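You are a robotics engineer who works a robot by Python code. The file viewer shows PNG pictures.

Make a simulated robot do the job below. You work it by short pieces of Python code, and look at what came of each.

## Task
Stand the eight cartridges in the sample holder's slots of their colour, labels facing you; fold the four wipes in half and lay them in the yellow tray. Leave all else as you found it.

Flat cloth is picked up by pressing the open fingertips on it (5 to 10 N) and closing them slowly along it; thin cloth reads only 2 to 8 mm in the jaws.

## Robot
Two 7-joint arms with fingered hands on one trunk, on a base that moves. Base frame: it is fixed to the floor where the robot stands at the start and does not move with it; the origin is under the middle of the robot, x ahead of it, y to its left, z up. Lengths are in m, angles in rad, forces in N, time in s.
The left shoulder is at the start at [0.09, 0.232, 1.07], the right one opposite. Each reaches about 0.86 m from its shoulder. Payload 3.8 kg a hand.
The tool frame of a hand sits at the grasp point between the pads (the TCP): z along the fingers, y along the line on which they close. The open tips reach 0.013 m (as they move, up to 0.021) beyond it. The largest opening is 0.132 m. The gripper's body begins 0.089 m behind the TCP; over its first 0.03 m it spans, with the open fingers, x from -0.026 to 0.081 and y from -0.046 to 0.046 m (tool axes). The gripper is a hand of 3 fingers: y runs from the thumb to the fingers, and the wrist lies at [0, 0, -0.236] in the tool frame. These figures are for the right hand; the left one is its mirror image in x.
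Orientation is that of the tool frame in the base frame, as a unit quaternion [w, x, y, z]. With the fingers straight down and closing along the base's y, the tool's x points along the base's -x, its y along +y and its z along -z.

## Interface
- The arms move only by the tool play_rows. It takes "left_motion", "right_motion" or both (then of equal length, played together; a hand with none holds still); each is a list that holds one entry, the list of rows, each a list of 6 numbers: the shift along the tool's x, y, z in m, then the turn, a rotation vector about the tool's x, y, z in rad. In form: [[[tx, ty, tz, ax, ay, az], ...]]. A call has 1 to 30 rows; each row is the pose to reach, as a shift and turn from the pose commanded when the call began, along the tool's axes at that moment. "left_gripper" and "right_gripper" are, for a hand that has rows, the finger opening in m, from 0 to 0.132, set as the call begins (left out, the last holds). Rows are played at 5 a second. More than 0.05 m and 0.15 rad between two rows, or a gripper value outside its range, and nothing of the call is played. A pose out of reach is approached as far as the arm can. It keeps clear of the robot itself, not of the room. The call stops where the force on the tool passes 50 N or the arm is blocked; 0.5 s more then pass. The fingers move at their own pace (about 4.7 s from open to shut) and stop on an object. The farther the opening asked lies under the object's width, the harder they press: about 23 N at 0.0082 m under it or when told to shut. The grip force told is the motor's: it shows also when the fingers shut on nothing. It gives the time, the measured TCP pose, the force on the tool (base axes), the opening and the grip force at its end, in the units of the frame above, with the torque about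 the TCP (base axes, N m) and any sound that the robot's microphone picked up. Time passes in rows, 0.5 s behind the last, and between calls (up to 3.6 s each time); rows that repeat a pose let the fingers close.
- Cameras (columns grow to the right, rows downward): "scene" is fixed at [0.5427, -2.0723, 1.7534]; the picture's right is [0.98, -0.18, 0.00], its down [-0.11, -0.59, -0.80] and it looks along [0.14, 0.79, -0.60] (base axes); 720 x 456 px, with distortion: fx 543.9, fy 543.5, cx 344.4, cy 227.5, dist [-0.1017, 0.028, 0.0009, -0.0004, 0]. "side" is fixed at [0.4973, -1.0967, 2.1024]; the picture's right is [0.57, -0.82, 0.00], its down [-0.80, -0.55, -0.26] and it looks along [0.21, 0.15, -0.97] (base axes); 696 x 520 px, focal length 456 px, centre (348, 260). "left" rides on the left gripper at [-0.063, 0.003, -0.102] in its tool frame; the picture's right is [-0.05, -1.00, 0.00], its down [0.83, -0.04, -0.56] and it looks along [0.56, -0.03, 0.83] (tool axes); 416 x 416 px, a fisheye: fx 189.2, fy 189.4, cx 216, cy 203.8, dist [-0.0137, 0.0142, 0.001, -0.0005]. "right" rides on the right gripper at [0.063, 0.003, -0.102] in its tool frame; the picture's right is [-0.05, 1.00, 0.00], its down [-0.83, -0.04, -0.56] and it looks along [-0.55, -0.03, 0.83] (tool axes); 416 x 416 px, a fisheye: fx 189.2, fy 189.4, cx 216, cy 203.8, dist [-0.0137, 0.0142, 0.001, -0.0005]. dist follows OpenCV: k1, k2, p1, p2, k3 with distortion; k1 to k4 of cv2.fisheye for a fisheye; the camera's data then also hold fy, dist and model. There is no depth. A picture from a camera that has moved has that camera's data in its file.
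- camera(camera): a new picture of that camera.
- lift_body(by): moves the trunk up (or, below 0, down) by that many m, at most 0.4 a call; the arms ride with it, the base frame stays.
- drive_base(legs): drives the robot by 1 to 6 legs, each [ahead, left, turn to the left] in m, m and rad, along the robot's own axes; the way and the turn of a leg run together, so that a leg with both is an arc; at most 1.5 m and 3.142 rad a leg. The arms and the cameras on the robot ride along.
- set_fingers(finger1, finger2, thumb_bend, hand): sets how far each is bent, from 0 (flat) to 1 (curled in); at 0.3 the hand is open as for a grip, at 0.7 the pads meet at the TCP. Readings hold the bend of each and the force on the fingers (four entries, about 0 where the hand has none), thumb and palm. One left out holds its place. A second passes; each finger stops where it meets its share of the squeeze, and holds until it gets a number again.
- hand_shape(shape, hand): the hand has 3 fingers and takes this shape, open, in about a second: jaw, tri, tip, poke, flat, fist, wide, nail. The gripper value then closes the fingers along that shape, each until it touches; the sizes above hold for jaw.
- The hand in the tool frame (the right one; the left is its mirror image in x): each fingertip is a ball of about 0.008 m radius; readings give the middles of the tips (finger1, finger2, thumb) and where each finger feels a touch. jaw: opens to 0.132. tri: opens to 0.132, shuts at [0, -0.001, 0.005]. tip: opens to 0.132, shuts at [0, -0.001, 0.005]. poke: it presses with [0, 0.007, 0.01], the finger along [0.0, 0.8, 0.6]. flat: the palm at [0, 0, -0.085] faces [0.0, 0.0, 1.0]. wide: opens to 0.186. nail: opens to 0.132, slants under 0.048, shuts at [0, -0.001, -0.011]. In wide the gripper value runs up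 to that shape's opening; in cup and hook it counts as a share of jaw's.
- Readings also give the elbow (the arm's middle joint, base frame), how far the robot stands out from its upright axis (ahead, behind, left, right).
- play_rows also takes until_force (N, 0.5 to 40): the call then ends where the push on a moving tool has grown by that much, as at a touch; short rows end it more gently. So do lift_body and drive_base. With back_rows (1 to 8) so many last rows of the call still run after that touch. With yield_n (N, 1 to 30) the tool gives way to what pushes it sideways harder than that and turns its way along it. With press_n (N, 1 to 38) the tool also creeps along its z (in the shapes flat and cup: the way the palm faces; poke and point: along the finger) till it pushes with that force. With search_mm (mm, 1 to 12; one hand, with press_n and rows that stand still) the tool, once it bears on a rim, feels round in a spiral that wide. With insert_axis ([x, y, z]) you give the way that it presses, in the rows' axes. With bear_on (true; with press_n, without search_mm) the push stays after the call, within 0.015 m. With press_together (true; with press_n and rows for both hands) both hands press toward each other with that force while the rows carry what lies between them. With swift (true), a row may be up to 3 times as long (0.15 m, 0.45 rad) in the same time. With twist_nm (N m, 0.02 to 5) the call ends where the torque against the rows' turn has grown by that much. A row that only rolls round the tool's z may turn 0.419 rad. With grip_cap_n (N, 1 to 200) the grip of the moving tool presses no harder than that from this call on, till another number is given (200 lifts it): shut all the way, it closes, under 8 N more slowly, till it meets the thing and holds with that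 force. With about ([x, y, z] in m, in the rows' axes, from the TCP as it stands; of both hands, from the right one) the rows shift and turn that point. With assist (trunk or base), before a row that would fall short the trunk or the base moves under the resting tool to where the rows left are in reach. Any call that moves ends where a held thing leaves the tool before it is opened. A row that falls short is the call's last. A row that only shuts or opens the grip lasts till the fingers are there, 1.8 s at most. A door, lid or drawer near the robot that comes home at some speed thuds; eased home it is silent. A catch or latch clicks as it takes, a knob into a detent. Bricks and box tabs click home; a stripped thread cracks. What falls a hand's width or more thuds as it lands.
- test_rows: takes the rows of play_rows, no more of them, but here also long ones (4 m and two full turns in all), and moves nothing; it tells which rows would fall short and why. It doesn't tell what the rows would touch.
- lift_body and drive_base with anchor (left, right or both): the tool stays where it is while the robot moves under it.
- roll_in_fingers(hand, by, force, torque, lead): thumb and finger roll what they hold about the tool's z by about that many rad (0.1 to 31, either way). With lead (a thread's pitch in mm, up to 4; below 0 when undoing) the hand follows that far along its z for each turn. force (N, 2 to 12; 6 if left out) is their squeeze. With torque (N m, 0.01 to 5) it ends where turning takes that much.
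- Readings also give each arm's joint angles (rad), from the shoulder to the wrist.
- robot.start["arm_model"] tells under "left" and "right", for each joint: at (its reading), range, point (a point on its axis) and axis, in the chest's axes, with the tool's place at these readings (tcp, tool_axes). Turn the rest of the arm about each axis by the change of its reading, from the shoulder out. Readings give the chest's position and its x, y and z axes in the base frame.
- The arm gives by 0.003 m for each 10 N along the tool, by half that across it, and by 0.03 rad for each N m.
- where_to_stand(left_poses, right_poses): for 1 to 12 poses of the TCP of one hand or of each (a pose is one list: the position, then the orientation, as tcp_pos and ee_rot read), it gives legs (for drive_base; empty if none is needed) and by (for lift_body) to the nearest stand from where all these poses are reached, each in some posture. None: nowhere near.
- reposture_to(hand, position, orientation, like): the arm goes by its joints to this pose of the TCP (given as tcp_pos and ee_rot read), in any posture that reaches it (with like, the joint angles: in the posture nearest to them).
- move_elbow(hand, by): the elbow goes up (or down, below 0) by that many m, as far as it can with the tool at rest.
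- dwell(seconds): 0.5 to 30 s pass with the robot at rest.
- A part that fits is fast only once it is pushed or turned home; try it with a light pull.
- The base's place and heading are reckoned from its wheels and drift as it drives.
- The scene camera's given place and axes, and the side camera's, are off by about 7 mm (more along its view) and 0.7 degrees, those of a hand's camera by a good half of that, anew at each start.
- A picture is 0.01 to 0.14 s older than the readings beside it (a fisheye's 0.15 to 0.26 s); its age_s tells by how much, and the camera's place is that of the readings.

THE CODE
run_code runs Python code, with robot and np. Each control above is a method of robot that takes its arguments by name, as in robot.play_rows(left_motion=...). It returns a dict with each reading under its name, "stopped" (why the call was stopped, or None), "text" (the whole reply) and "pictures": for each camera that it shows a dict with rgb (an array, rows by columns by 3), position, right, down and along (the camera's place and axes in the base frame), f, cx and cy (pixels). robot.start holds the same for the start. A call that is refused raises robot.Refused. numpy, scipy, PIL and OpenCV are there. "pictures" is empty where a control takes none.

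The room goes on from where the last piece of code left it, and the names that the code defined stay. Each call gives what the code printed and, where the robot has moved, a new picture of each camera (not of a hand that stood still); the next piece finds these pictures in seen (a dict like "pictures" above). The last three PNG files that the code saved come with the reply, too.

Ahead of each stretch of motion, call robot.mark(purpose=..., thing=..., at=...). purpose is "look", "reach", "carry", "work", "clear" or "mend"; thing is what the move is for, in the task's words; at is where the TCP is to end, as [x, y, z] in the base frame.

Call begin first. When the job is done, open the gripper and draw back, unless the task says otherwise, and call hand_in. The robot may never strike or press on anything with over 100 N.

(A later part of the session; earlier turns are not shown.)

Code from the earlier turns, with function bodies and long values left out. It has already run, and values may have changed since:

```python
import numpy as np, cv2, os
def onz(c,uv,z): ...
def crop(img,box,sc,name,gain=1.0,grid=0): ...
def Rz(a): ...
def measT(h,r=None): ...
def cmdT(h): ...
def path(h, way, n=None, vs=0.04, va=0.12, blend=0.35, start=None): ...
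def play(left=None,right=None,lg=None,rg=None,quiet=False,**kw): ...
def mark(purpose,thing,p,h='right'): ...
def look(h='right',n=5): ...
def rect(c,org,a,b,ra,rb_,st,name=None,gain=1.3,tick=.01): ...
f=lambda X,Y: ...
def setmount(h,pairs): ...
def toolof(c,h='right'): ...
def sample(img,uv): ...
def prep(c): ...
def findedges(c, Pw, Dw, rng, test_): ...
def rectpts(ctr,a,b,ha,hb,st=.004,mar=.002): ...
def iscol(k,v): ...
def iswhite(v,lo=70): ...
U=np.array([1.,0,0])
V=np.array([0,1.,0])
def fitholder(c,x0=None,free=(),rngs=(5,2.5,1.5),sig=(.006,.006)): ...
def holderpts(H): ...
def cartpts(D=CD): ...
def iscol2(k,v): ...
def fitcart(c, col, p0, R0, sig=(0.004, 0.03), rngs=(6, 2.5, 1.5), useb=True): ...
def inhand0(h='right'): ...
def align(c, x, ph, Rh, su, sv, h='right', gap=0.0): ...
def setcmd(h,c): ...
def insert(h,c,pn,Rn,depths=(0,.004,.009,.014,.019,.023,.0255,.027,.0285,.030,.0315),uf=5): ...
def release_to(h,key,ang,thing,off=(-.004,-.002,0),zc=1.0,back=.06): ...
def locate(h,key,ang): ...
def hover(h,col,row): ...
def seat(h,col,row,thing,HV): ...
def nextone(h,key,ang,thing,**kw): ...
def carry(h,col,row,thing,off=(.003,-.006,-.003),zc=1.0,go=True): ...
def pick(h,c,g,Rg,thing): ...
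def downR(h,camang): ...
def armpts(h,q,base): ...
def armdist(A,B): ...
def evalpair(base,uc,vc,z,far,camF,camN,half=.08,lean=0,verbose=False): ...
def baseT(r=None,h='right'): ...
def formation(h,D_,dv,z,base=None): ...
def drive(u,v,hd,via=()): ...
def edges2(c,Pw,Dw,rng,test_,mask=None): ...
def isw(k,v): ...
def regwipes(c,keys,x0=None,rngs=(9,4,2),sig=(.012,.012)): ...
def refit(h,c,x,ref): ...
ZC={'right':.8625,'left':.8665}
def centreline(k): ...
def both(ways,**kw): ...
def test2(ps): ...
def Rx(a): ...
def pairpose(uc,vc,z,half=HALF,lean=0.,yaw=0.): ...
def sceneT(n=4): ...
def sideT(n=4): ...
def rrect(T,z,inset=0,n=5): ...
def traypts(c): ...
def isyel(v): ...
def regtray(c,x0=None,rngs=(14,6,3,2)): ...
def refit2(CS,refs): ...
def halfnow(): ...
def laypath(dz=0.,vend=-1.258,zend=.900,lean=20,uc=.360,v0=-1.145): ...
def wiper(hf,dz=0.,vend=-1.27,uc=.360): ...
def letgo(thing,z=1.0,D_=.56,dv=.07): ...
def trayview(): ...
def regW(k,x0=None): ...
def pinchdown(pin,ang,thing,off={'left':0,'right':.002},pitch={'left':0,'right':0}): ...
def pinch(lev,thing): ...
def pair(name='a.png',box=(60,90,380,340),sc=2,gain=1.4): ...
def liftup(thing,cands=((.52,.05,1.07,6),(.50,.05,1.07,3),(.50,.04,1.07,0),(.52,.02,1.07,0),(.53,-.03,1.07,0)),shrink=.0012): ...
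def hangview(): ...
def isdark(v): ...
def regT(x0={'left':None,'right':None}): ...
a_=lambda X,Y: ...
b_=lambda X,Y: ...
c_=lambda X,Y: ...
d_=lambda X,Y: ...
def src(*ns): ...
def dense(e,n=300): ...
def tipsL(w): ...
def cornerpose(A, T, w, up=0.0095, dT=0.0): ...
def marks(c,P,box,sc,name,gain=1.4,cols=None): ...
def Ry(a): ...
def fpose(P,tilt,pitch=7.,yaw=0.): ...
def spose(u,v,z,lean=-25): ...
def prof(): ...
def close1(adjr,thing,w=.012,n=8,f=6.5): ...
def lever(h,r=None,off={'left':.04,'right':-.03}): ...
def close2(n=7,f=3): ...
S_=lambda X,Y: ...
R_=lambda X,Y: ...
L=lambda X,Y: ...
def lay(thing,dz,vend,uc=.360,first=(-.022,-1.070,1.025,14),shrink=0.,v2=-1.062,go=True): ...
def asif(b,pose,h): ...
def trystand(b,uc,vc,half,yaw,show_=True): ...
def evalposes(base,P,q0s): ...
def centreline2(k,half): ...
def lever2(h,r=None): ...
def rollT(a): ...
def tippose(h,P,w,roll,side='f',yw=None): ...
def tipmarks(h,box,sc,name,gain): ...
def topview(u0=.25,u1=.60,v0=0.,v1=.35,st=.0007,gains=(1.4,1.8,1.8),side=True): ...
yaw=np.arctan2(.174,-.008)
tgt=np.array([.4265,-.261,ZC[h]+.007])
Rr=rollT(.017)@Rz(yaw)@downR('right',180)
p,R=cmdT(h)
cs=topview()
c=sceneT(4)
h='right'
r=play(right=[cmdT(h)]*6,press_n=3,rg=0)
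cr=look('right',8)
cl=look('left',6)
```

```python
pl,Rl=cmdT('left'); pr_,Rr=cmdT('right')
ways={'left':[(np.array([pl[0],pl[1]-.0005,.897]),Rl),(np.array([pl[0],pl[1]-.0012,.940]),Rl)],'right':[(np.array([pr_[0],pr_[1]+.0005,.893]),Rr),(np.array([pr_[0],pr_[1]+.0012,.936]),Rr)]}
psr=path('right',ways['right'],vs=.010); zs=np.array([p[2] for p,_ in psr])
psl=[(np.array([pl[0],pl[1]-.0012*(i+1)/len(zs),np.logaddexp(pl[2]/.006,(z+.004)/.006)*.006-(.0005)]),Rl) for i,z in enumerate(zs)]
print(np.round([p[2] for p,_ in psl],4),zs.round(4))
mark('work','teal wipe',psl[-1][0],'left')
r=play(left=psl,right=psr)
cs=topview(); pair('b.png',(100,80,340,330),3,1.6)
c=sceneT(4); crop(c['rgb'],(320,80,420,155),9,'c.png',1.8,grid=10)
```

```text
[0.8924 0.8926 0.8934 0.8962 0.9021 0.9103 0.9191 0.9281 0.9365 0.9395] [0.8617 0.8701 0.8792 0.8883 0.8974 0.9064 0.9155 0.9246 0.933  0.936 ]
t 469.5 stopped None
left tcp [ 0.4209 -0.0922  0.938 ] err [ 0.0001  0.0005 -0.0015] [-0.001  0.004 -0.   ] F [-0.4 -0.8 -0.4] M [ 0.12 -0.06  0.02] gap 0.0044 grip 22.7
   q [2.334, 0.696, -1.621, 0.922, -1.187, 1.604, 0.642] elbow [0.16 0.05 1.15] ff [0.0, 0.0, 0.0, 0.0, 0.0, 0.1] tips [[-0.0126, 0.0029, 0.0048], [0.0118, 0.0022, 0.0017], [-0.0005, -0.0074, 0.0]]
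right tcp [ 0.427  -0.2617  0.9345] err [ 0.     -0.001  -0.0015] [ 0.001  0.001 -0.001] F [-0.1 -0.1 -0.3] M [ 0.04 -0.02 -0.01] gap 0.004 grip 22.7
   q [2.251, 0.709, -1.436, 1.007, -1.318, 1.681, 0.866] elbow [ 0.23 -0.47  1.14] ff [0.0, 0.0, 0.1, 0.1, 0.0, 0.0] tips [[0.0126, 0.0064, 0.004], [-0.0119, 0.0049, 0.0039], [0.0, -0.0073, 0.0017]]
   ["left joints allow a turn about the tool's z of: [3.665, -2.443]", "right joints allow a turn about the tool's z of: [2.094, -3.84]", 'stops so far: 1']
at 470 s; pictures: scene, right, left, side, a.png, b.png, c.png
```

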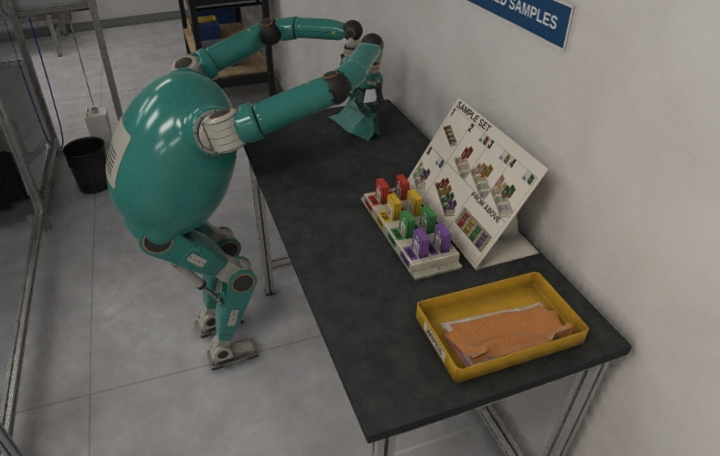

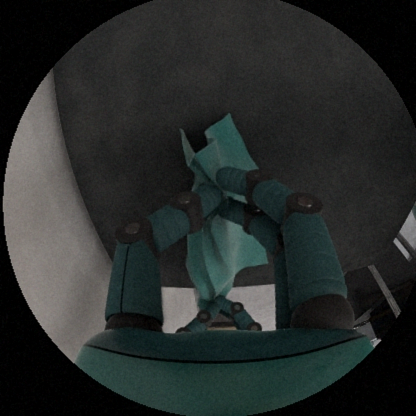

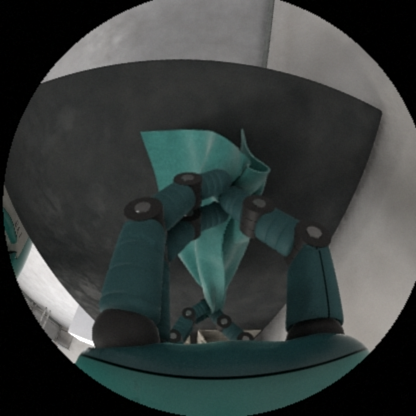

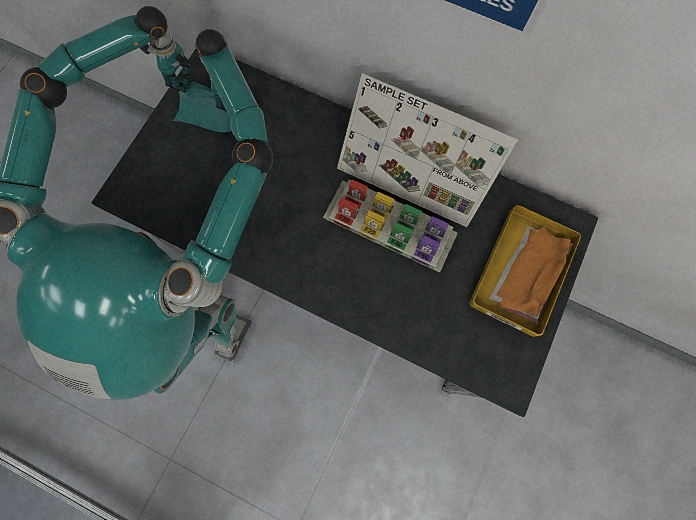

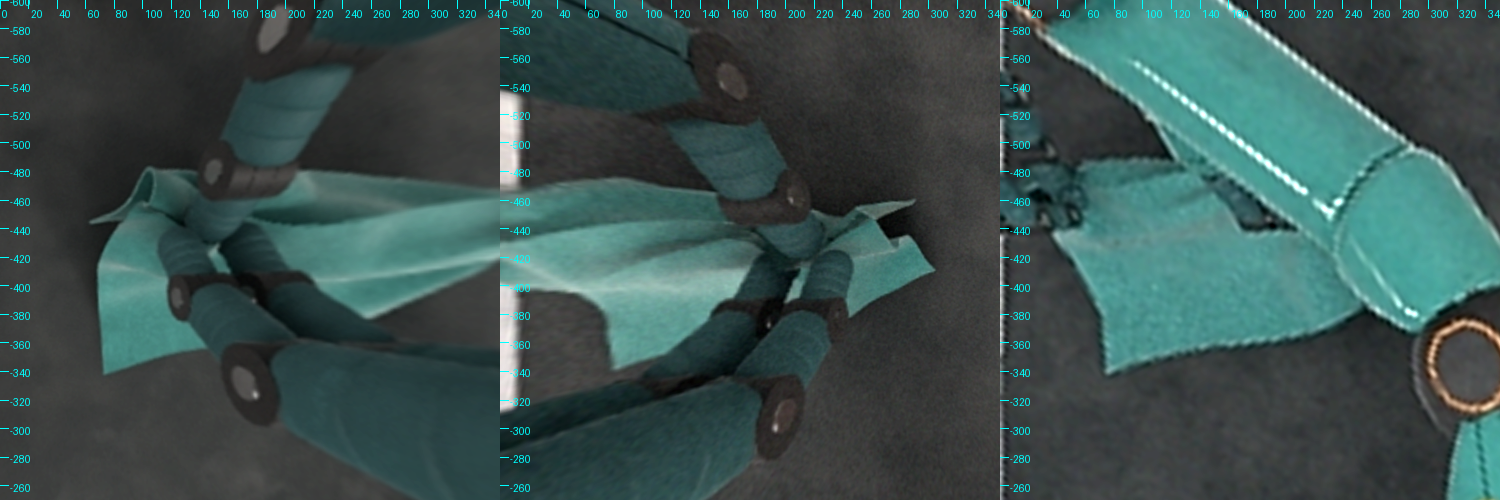

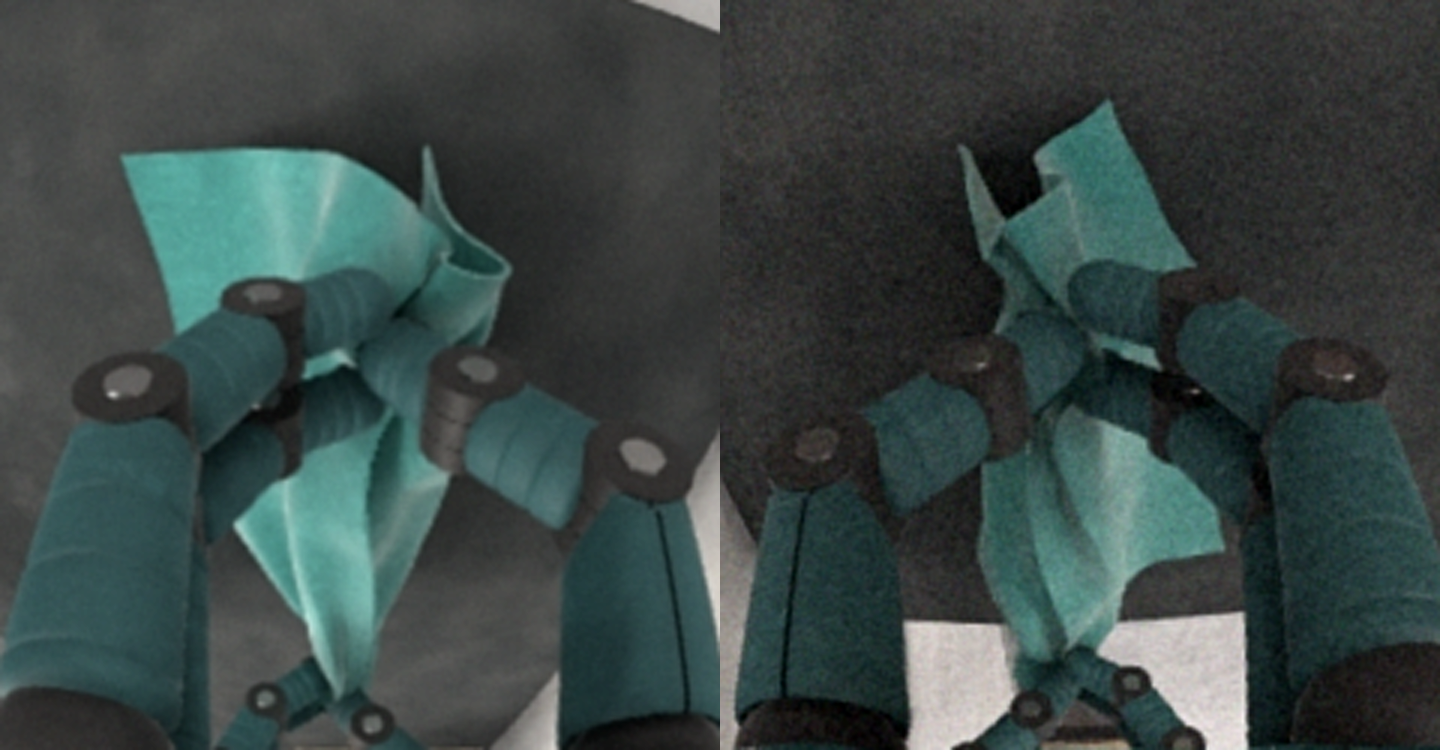

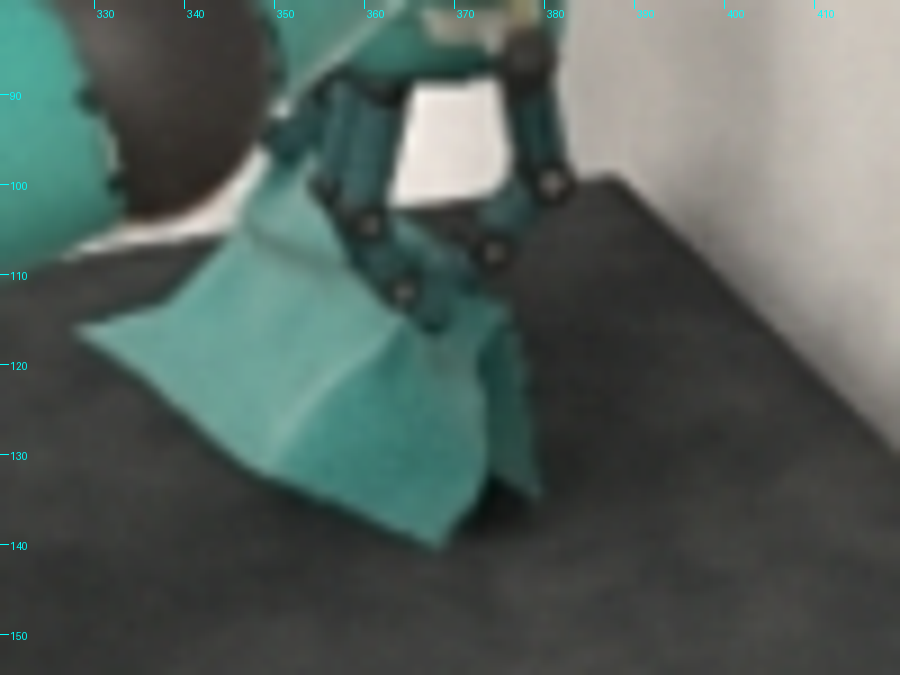

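```python
pl,Rl=cmdT('left'); pr_,Rr=cmdT('right')
ways={'left':[(np.array([.398,-.095,.925]),Rl),(np.array([.387,-.098,.879]),Rl)],'right':[(np.array([.418,-.260,.927]),Rr),(np.array([.416,-.258,.903]),Rr)]}
ps=both(ways,vs=.011,blend=.8); print(len(ps['left']),[round(np.linalg.norm(a[0]-[0,0,.004]-b[0]),4) for a,b in zip(ps['left'],ps['right'])])
mark('mend','teal wipe',ps['left'][-1][0],'left')
r=play(**ps)
cs=topview(); pair('b.png',(100,80,340,330),3,1.6)
c=sceneT(4); crop(c['rgb'],(320,80,420,155),9,'c.png',1.8,grid=10)
```

```text
9 [np.float64(0.1678), np.float64(0.1671), np.float64(0.1664), np.float64(0.1659), np.float64(0.1654), np.float64(0.1651), np.float64(0.165), np.float64(0.165), np.float64(0.165)]
t 472.3 stopped None
left tcp [ 0.3861 -0.0976  0.8773] err [-0.0009  0.0004 -0.0017] [ 0.     0.003 -0.   ] F [-0.4 -0.6  0.3] M [ 0.04 -0.07  0.03] gap 0.0044 grip 22.7
   q [2.264, 0.799, -1.639, 1.237, -1.236, 1.459, 0.819] elbow [0.16 0.09 1.14] ff [0.0, 0.0, 0.0, 0.0, 0.1, 0.0] tips [[-0.0126, 0.0029, 0.0048], [0.0118, 0.0022, 0.0017], [-0.0005, -0.0074, 0.0]]
right tcp [ 0.4161 -0.2593  0.902 ] err [ 0.0001 -0.0013 -0.001 ] [-0.     0.    -0.001] F [ 0.1 -0.  -0.1] M [0.01 0.02 0.  ] gap 0.004 grip 22.8
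   q [2.201, 0.737, -1.445, 1.117, -1.337, 1.62, 0.93] elbow [ 0.23 -0.49  1.12] ff [0.0, 0.0, 0.1, 0.0, 0.1, 0.0] tips [[0.0126, 0.0064, 0.004], [-0.0119, 0.0049, 0.0039], [0.0, -0.0073, 0.0017]]
   ["left joints allow a turn about the tool's z of: [3.84, -2.269]", "right joints allow a turn about the tool's z of: [2.094, -3.84]", 'stops so far: 1']
at 472 s; pictures: scene, right, left, side, a.png, b.png, c.png
```

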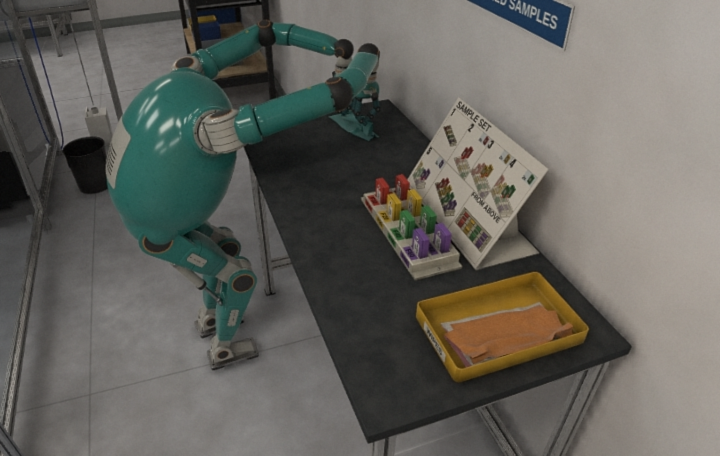

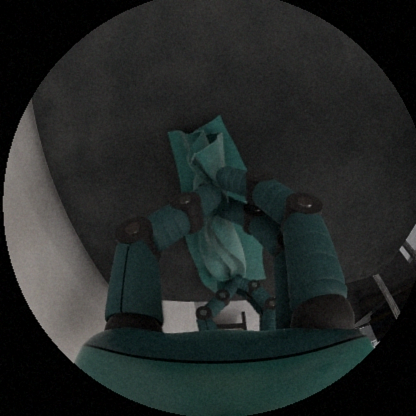

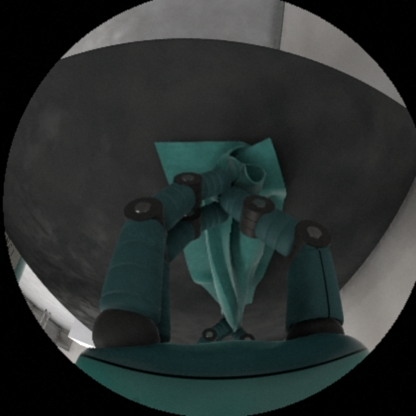

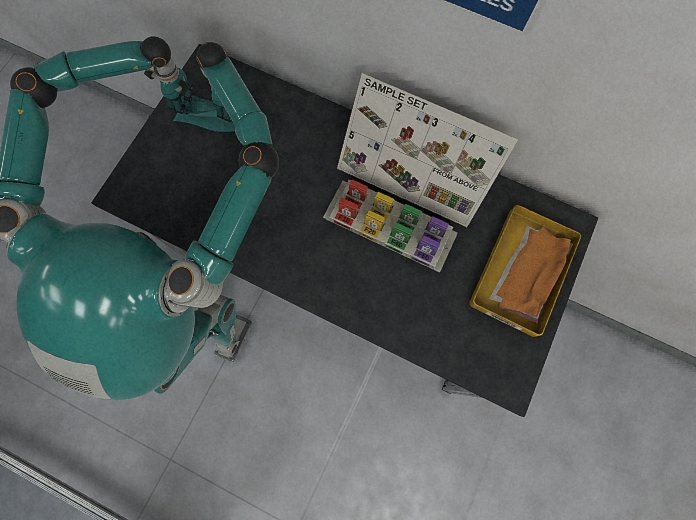

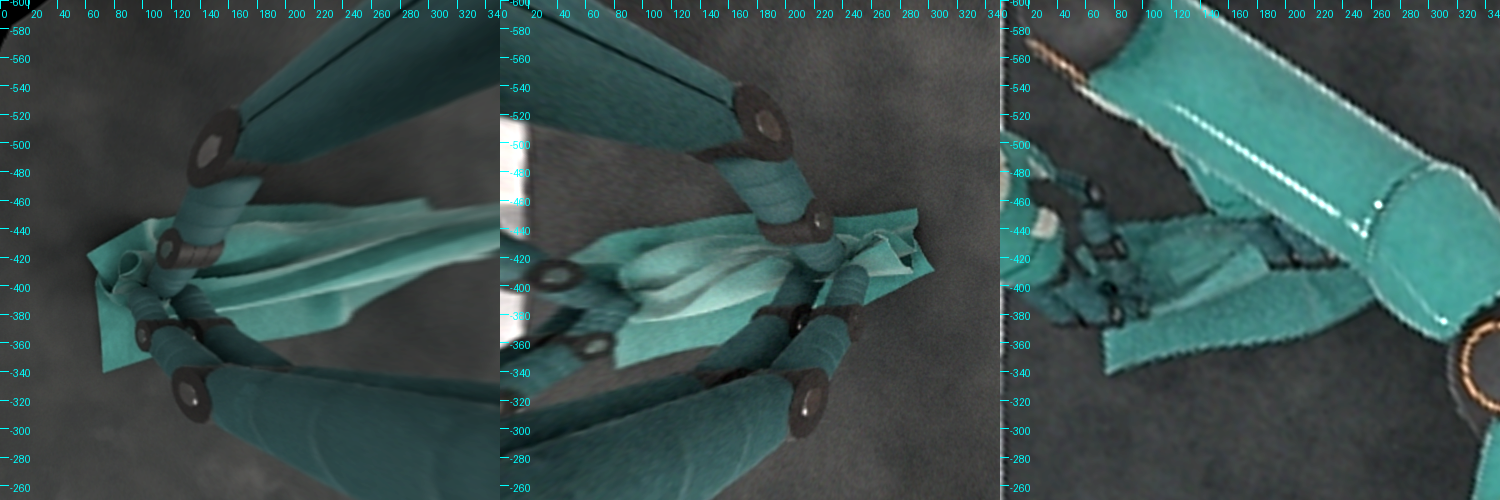

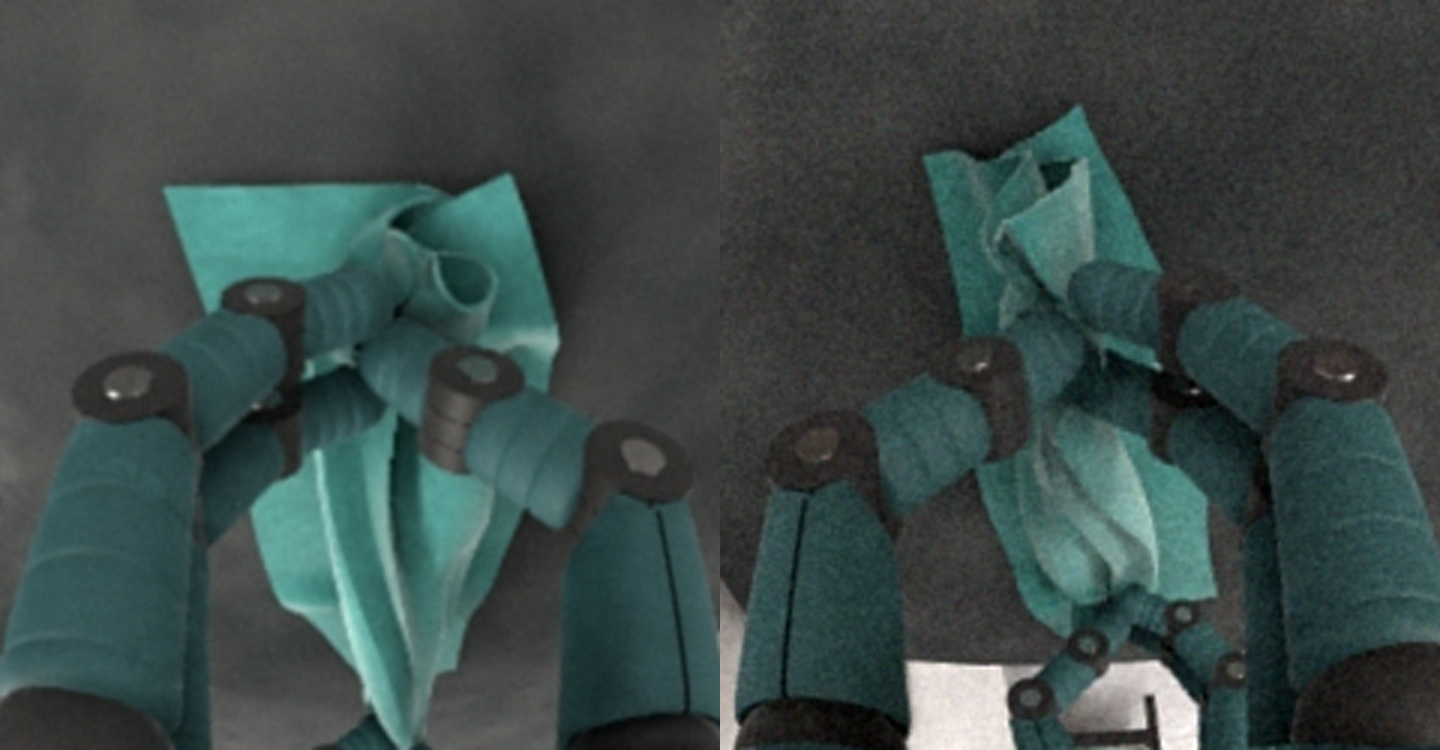

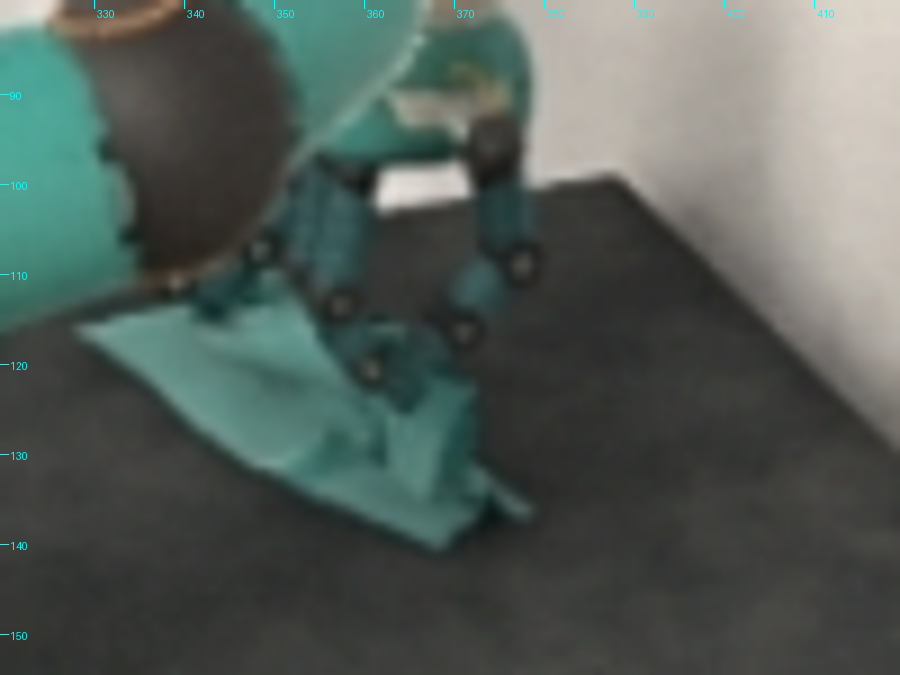

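```python
h='left'; p,R=cmdT(h); Rl=rollT(.012)@Rz(np.radians(97))@downR('left',0)
e=np.array([.391,-.088,.897])
ps=[(p,R)]*2+path(h,[(p+[0,0,.016],R),(e,Rl)],vs=.006,va=.03); ps+=[ps[-1]]*max(0,12-len(ps)); print(len(ps))
mark('mend','teal wipe',e,h)
r=play(left=ps,lg=.066)
p,R=measT(h); print((np.array(r[h+'_fingertips'])@R.T+p).round(4))
cs=topview(); tipmarks('left',(120,110,330,300),4.5,'b.png',1.6)
```

```text
12
t 475.6 stopped None
left tcp [ 0.3909 -0.0868  0.8952] err [-0.0001  0.0012 -0.0018] [-0.002  0.002  0.002] F [-0.5 -0.6  0.1] M [ 0.1  -0.08  0.02] gap 0.066 grip 0.1
   q [2.283, 0.808, -1.634, 1.194, -1.215, 1.501, 0.85] elbow [0.15 0.09 1.14] ff [0.2, 0.0, 0.0, 0.1, 0.0, 0.0] tips [[-0.0113, 0.0408, 0.0045], [0.0116, 0.0409, 0.0055], [0.0, -0.0429, 0.0044]]
   ["left joints allow a turn about the tool's z of: [3.84, -2.269]", 'stops so far: 1']
[[ 0.349  -0.0807  0.8913]
 [ 0.3517 -0.1034  0.8903]
 [ 0.4334 -0.0815  0.8902]]
left [[ 0.349  -0.0807  0.8913]
 [ 0.3517 -0.1034  0.8903]
 [ 0.4334 -0.0815  0.8902]]
at 476 s; pictures: scene, left, side, a.png, b.png
```

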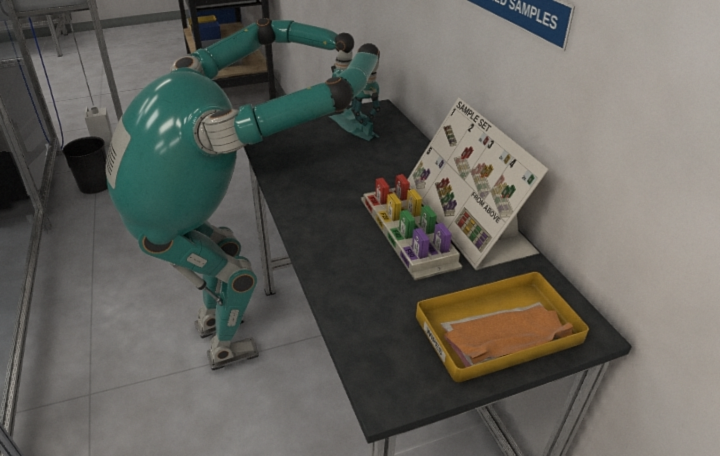

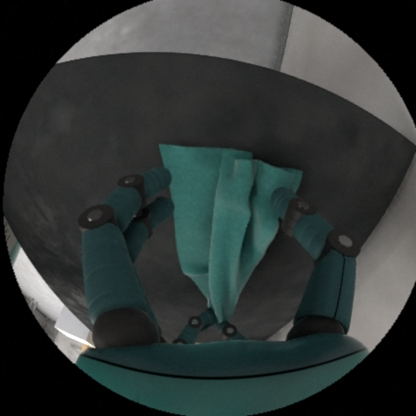

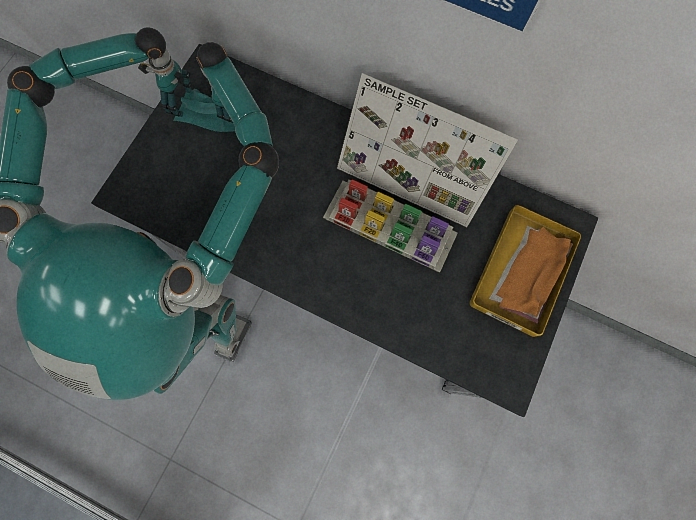

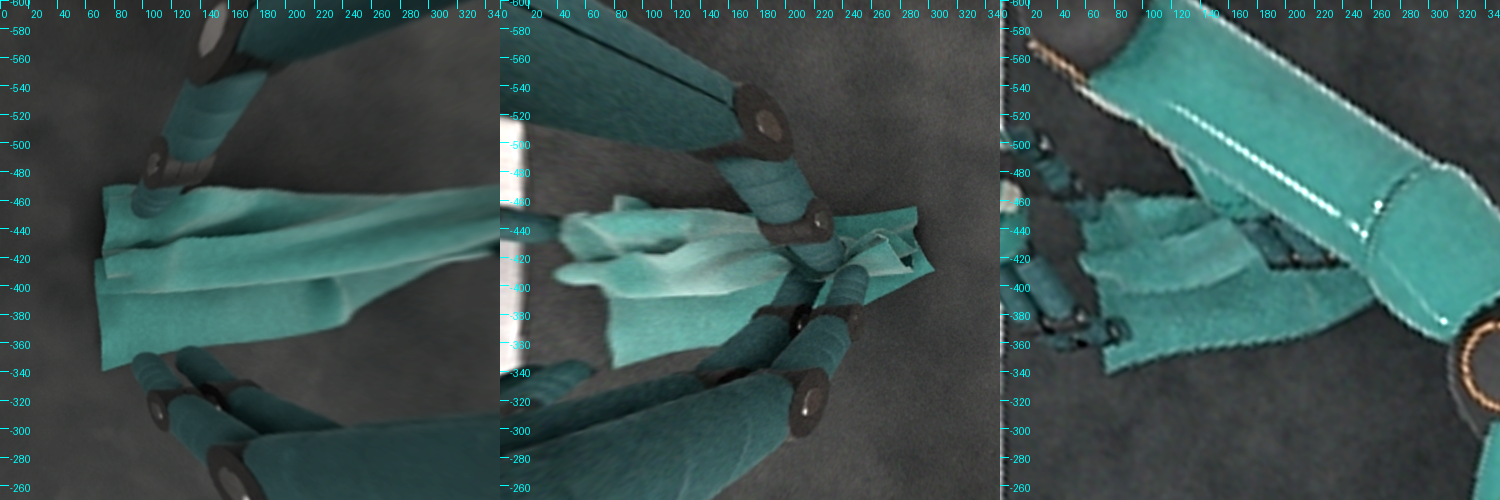

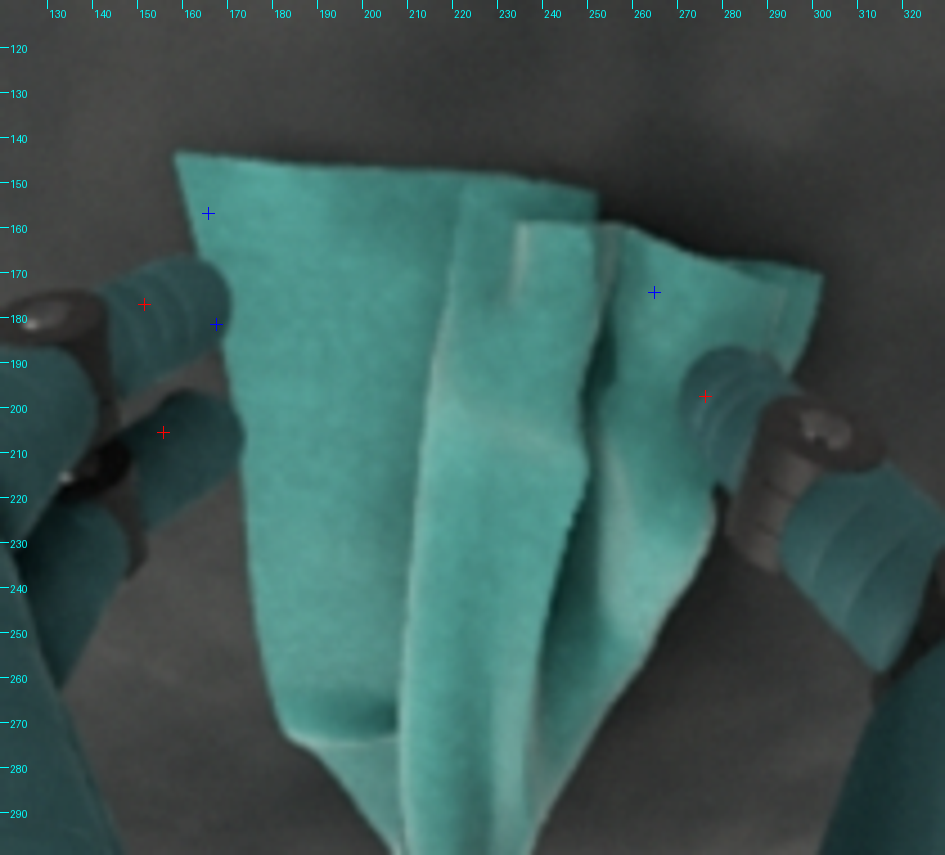

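```python
cl=look('left',8); crop(cl['rgb'],(215,140,315,240),9,'a.png',1.8,grid=10)
cr=look('right',10); crop(cr['rgb'],(165,235,275,305),9,'b.png',2.3,grid=10)
s=sideT(8); rect(s,[0,0,.8485],-V,-U,(.04,.2),(-.50,-.32),.00022,'c.png',1.9,.01)
for q in [(301.5,170.5),(281,167),(293,173),(257,159),(252,152),(235,159),(222,150),(158.5,143)]: print(q,onz(cl,np.array([q]),.853)[0].round(4))
```

```text
(301.5, 170.5) [ 0.4655 -0.0703  0.853 ]
(281, 167) [ 0.4453 -0.0717  0.853 ]
(293, 173) [ 0.4582 -0.0745  0.853 ]
(257, 159) [ 0.4228 -0.0694  0.853 ]
(252, 152) [ 0.4172 -0.0644  0.853 ]
(235, 159) [ 0.4051 -0.0731  0.853 ]
(222, 150) [ 0.3933 -0.0676  0.853 ]
(158.5, 143) [ 0.3419 -0.0693  0.853 ]
at 476 s; pictures: a.png, b.png, c.png
```

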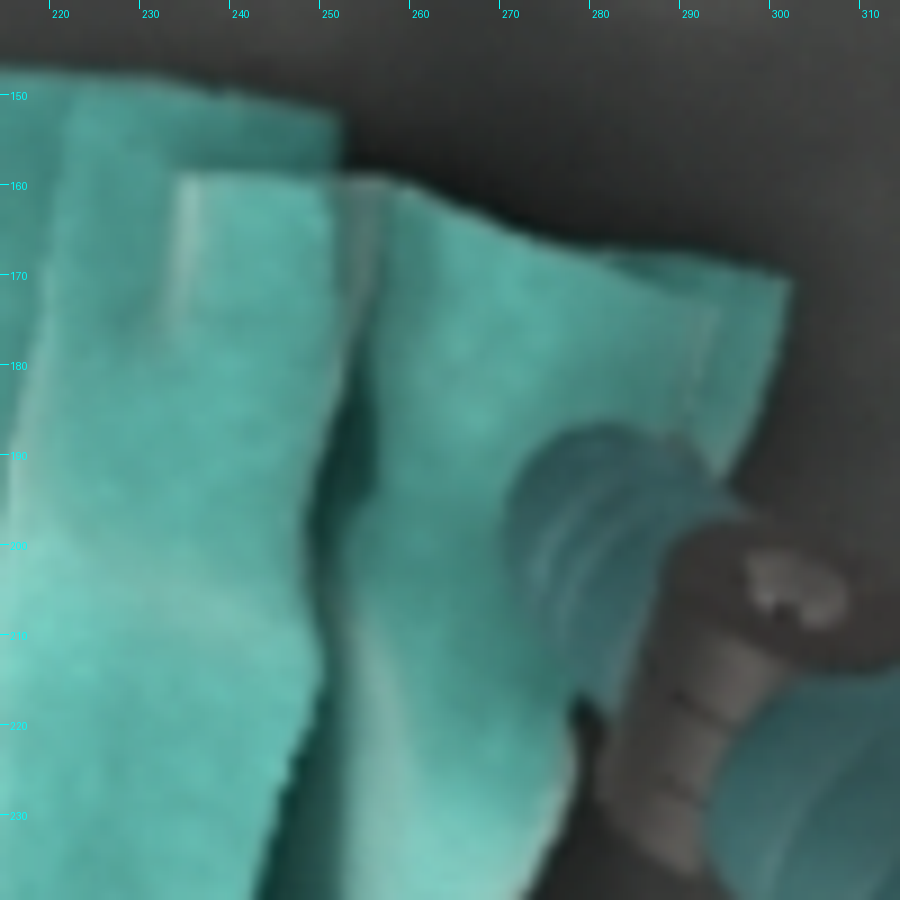

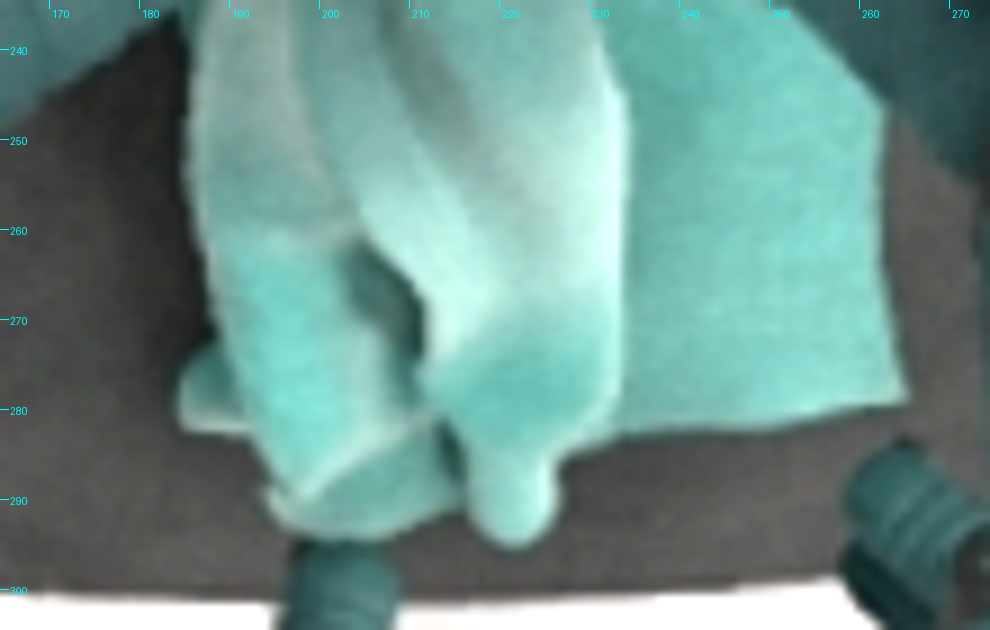

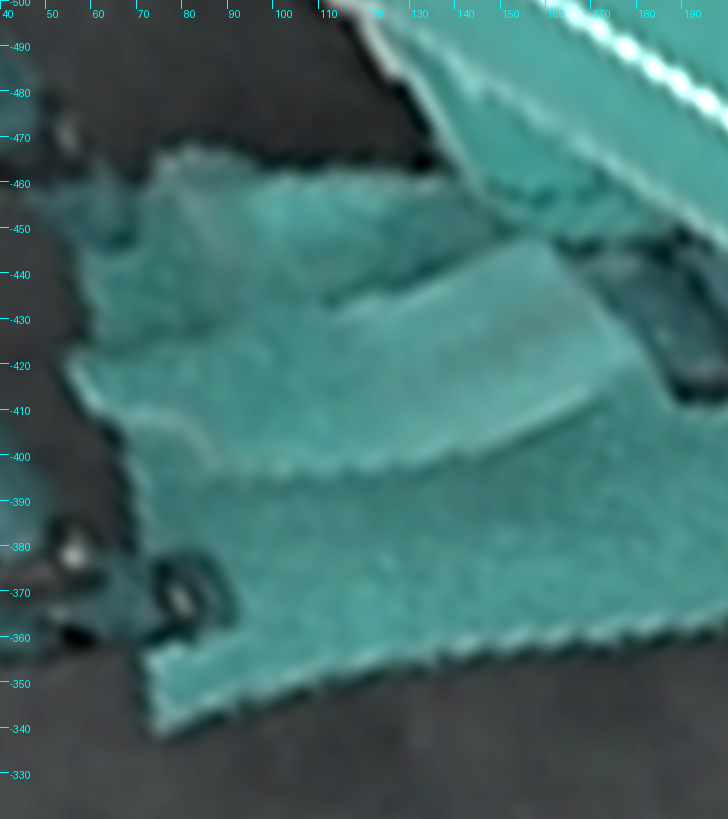

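```python
h='left'; yw=np.radians(100); Rl=Rz(yw)@Rx(.013)@downR('left',0); ax=Rz(yw)@np.array([0,-1,0])   # toward the thumb
w=.064; th=np.array([.4645,-.0835,0]); c0=th-ax*(w/2+.009)
A=np.array([c0[0],c0[1],.8705]); B=A-ax*.009+[0,0,-.001]
ps=path(h,[(A+[0,0,.014],Rl),(A+[0,0,.001],Rl)],vs=.009)+[(A-ax*.004,Rl),(B,Rl)]
mark('mend','teal wipe',B,h)
r=play(left=ps,lg=w,quiet=True); p,R=measT(h); print(r['stopped'],r['left_wrist_force'],(np.array(r[h+'_fingertips'])@R.T+p).round(4))
r=play(left=[cmdT(h)]*3,press_n=4); print(lever2(h))
tipmarks('left',(120,110,340,300),4.5,'b.png',1.6)
cr=look('right',10); crop(cr['rgb'],(165,235,275,305),9,'a.png',2.3,grid=10)
```

```text
None [-0.4, -0.5, 0.0] [[ 0.3725 -0.0868  0.863 ]
 [ 0.377  -0.1108  0.8631]
 [ 0.4567 -0.0844  0.8627]]
t 478.7 stopped None
left tcp [ 0.4146 -0.0915  0.8649] err [0. 0. 0.] [0. 0. 0.] F [-0.8 -0.2  4.1] M [ 0.12 -0.11  0.03] gap 0.0645 grip 0.0
   q [2.231, 0.716, -1.644, 1.042, -1.237, 1.477, 0.831] elbow [0.17 0.07 1.12] ff [0.0, 0.1, 0.0, 0.0, 0.1, 0.1] tips [[-0.0123, 0.0405, 0.0052], [0.0122, 0.0402, 0.0049], [-0.0002, -0.0404, 0.004]]
   ["left joints allow a turn about the tool's z of: [3.84, -2.269]", 'stops so far: 1']
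-0.0121
left [[ 0.3725 -0.0864  0.8602]
 [ 0.3771 -0.1104  0.8604]
 [ 0.4543 -0.0843  0.8605]]
at 479 s; pictures: scene, left, side, b.png, a.png
```

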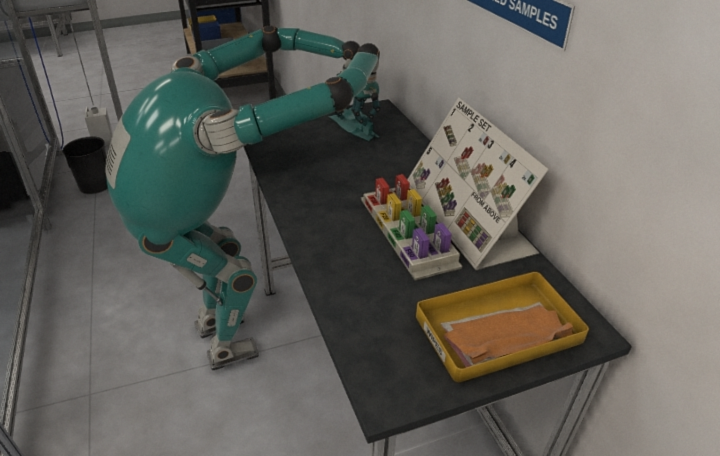

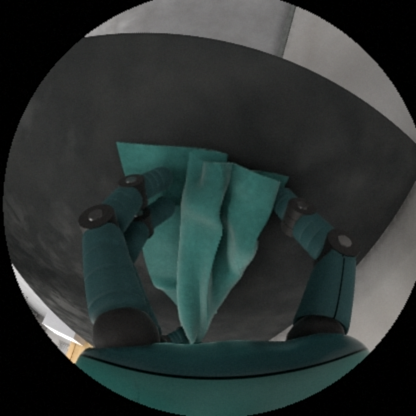

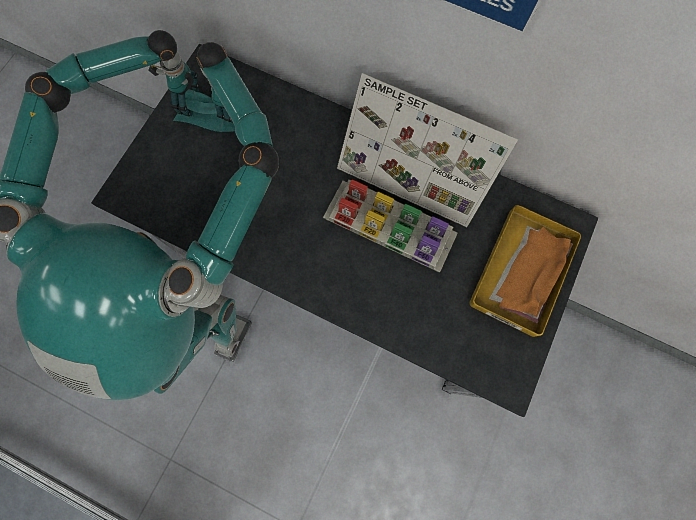

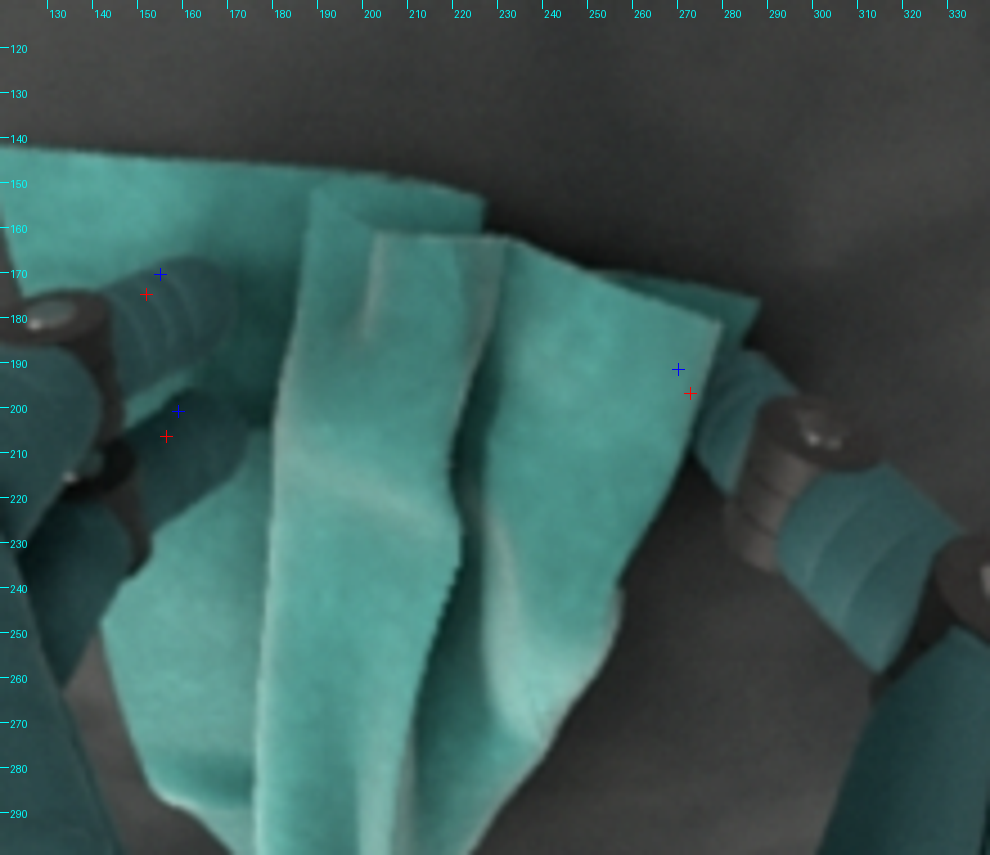

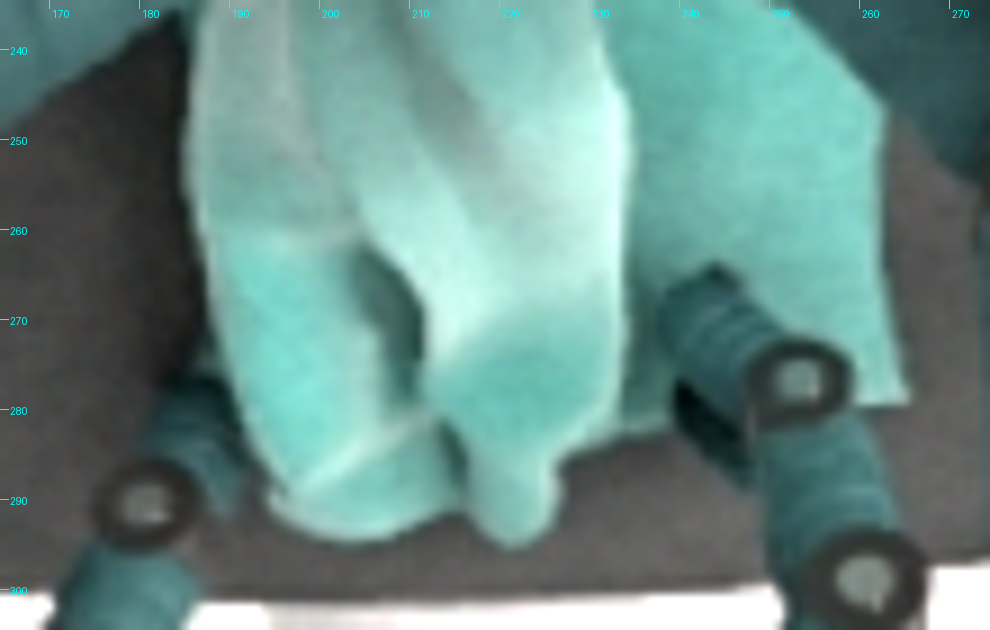

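```python
h='left'; p,R=cmdT(h); e=p+[.001,-.015,0]; Re=Rz(np.radians(-4))@Rz(yw)@Rx(-.003)@Rz(-yw)@R
ps=path(h,[(e,Re)],n=13); mark('mend','teal wipe',e,h)
r=play(left=ps,lg=.132,press_n=3.8); print(lever2(h), r['right_finger_gap'], r['right_wrist_force'])
cs=topview(); tipmarks('left',(50,100,400,330),3,'b.png',1.6)
cr=look('right',8); crop(cr['rgb'],(120,100,330,320),4.5,'c.png',2.3,grid=10)
```

```text
t 481.8 stopped None
left tcp [ 0.416  -0.1053  0.8644] err [0. 0. 0.] [0. 0. 0.] F [-0.8  2.3  5.7] M [ 0.12 -0.09  0.08] gap 0.132 grip 0.0
   q [2.231, 0.682, -1.634, 1.019, -1.241, 1.48, 0.78] elbow [0.17 0.06 1.12] ff [0.0, 0.0, 0.1, 0.0, 2.4, 0.0] tips [[-0.0121, 0.0728, 0.0067], [0.0122, 0.0736, 0.0055], [0.0008, -0.0742, 0.0049]]
   ["left joints allow a turn about the tool's z of: [3.665, -2.269]", 'stops so far: 1']
-0.0049 0.004 [0.3, -0.1, 0.0]
left [[ 0.3422 -0.1012  0.8585]
 [ 0.3441 -0.1255  0.8596]
 [ 0.4898 -0.0979  0.8587]]
at 482 s; pictures: scene, left, side, a.png, b.png, c.png
```

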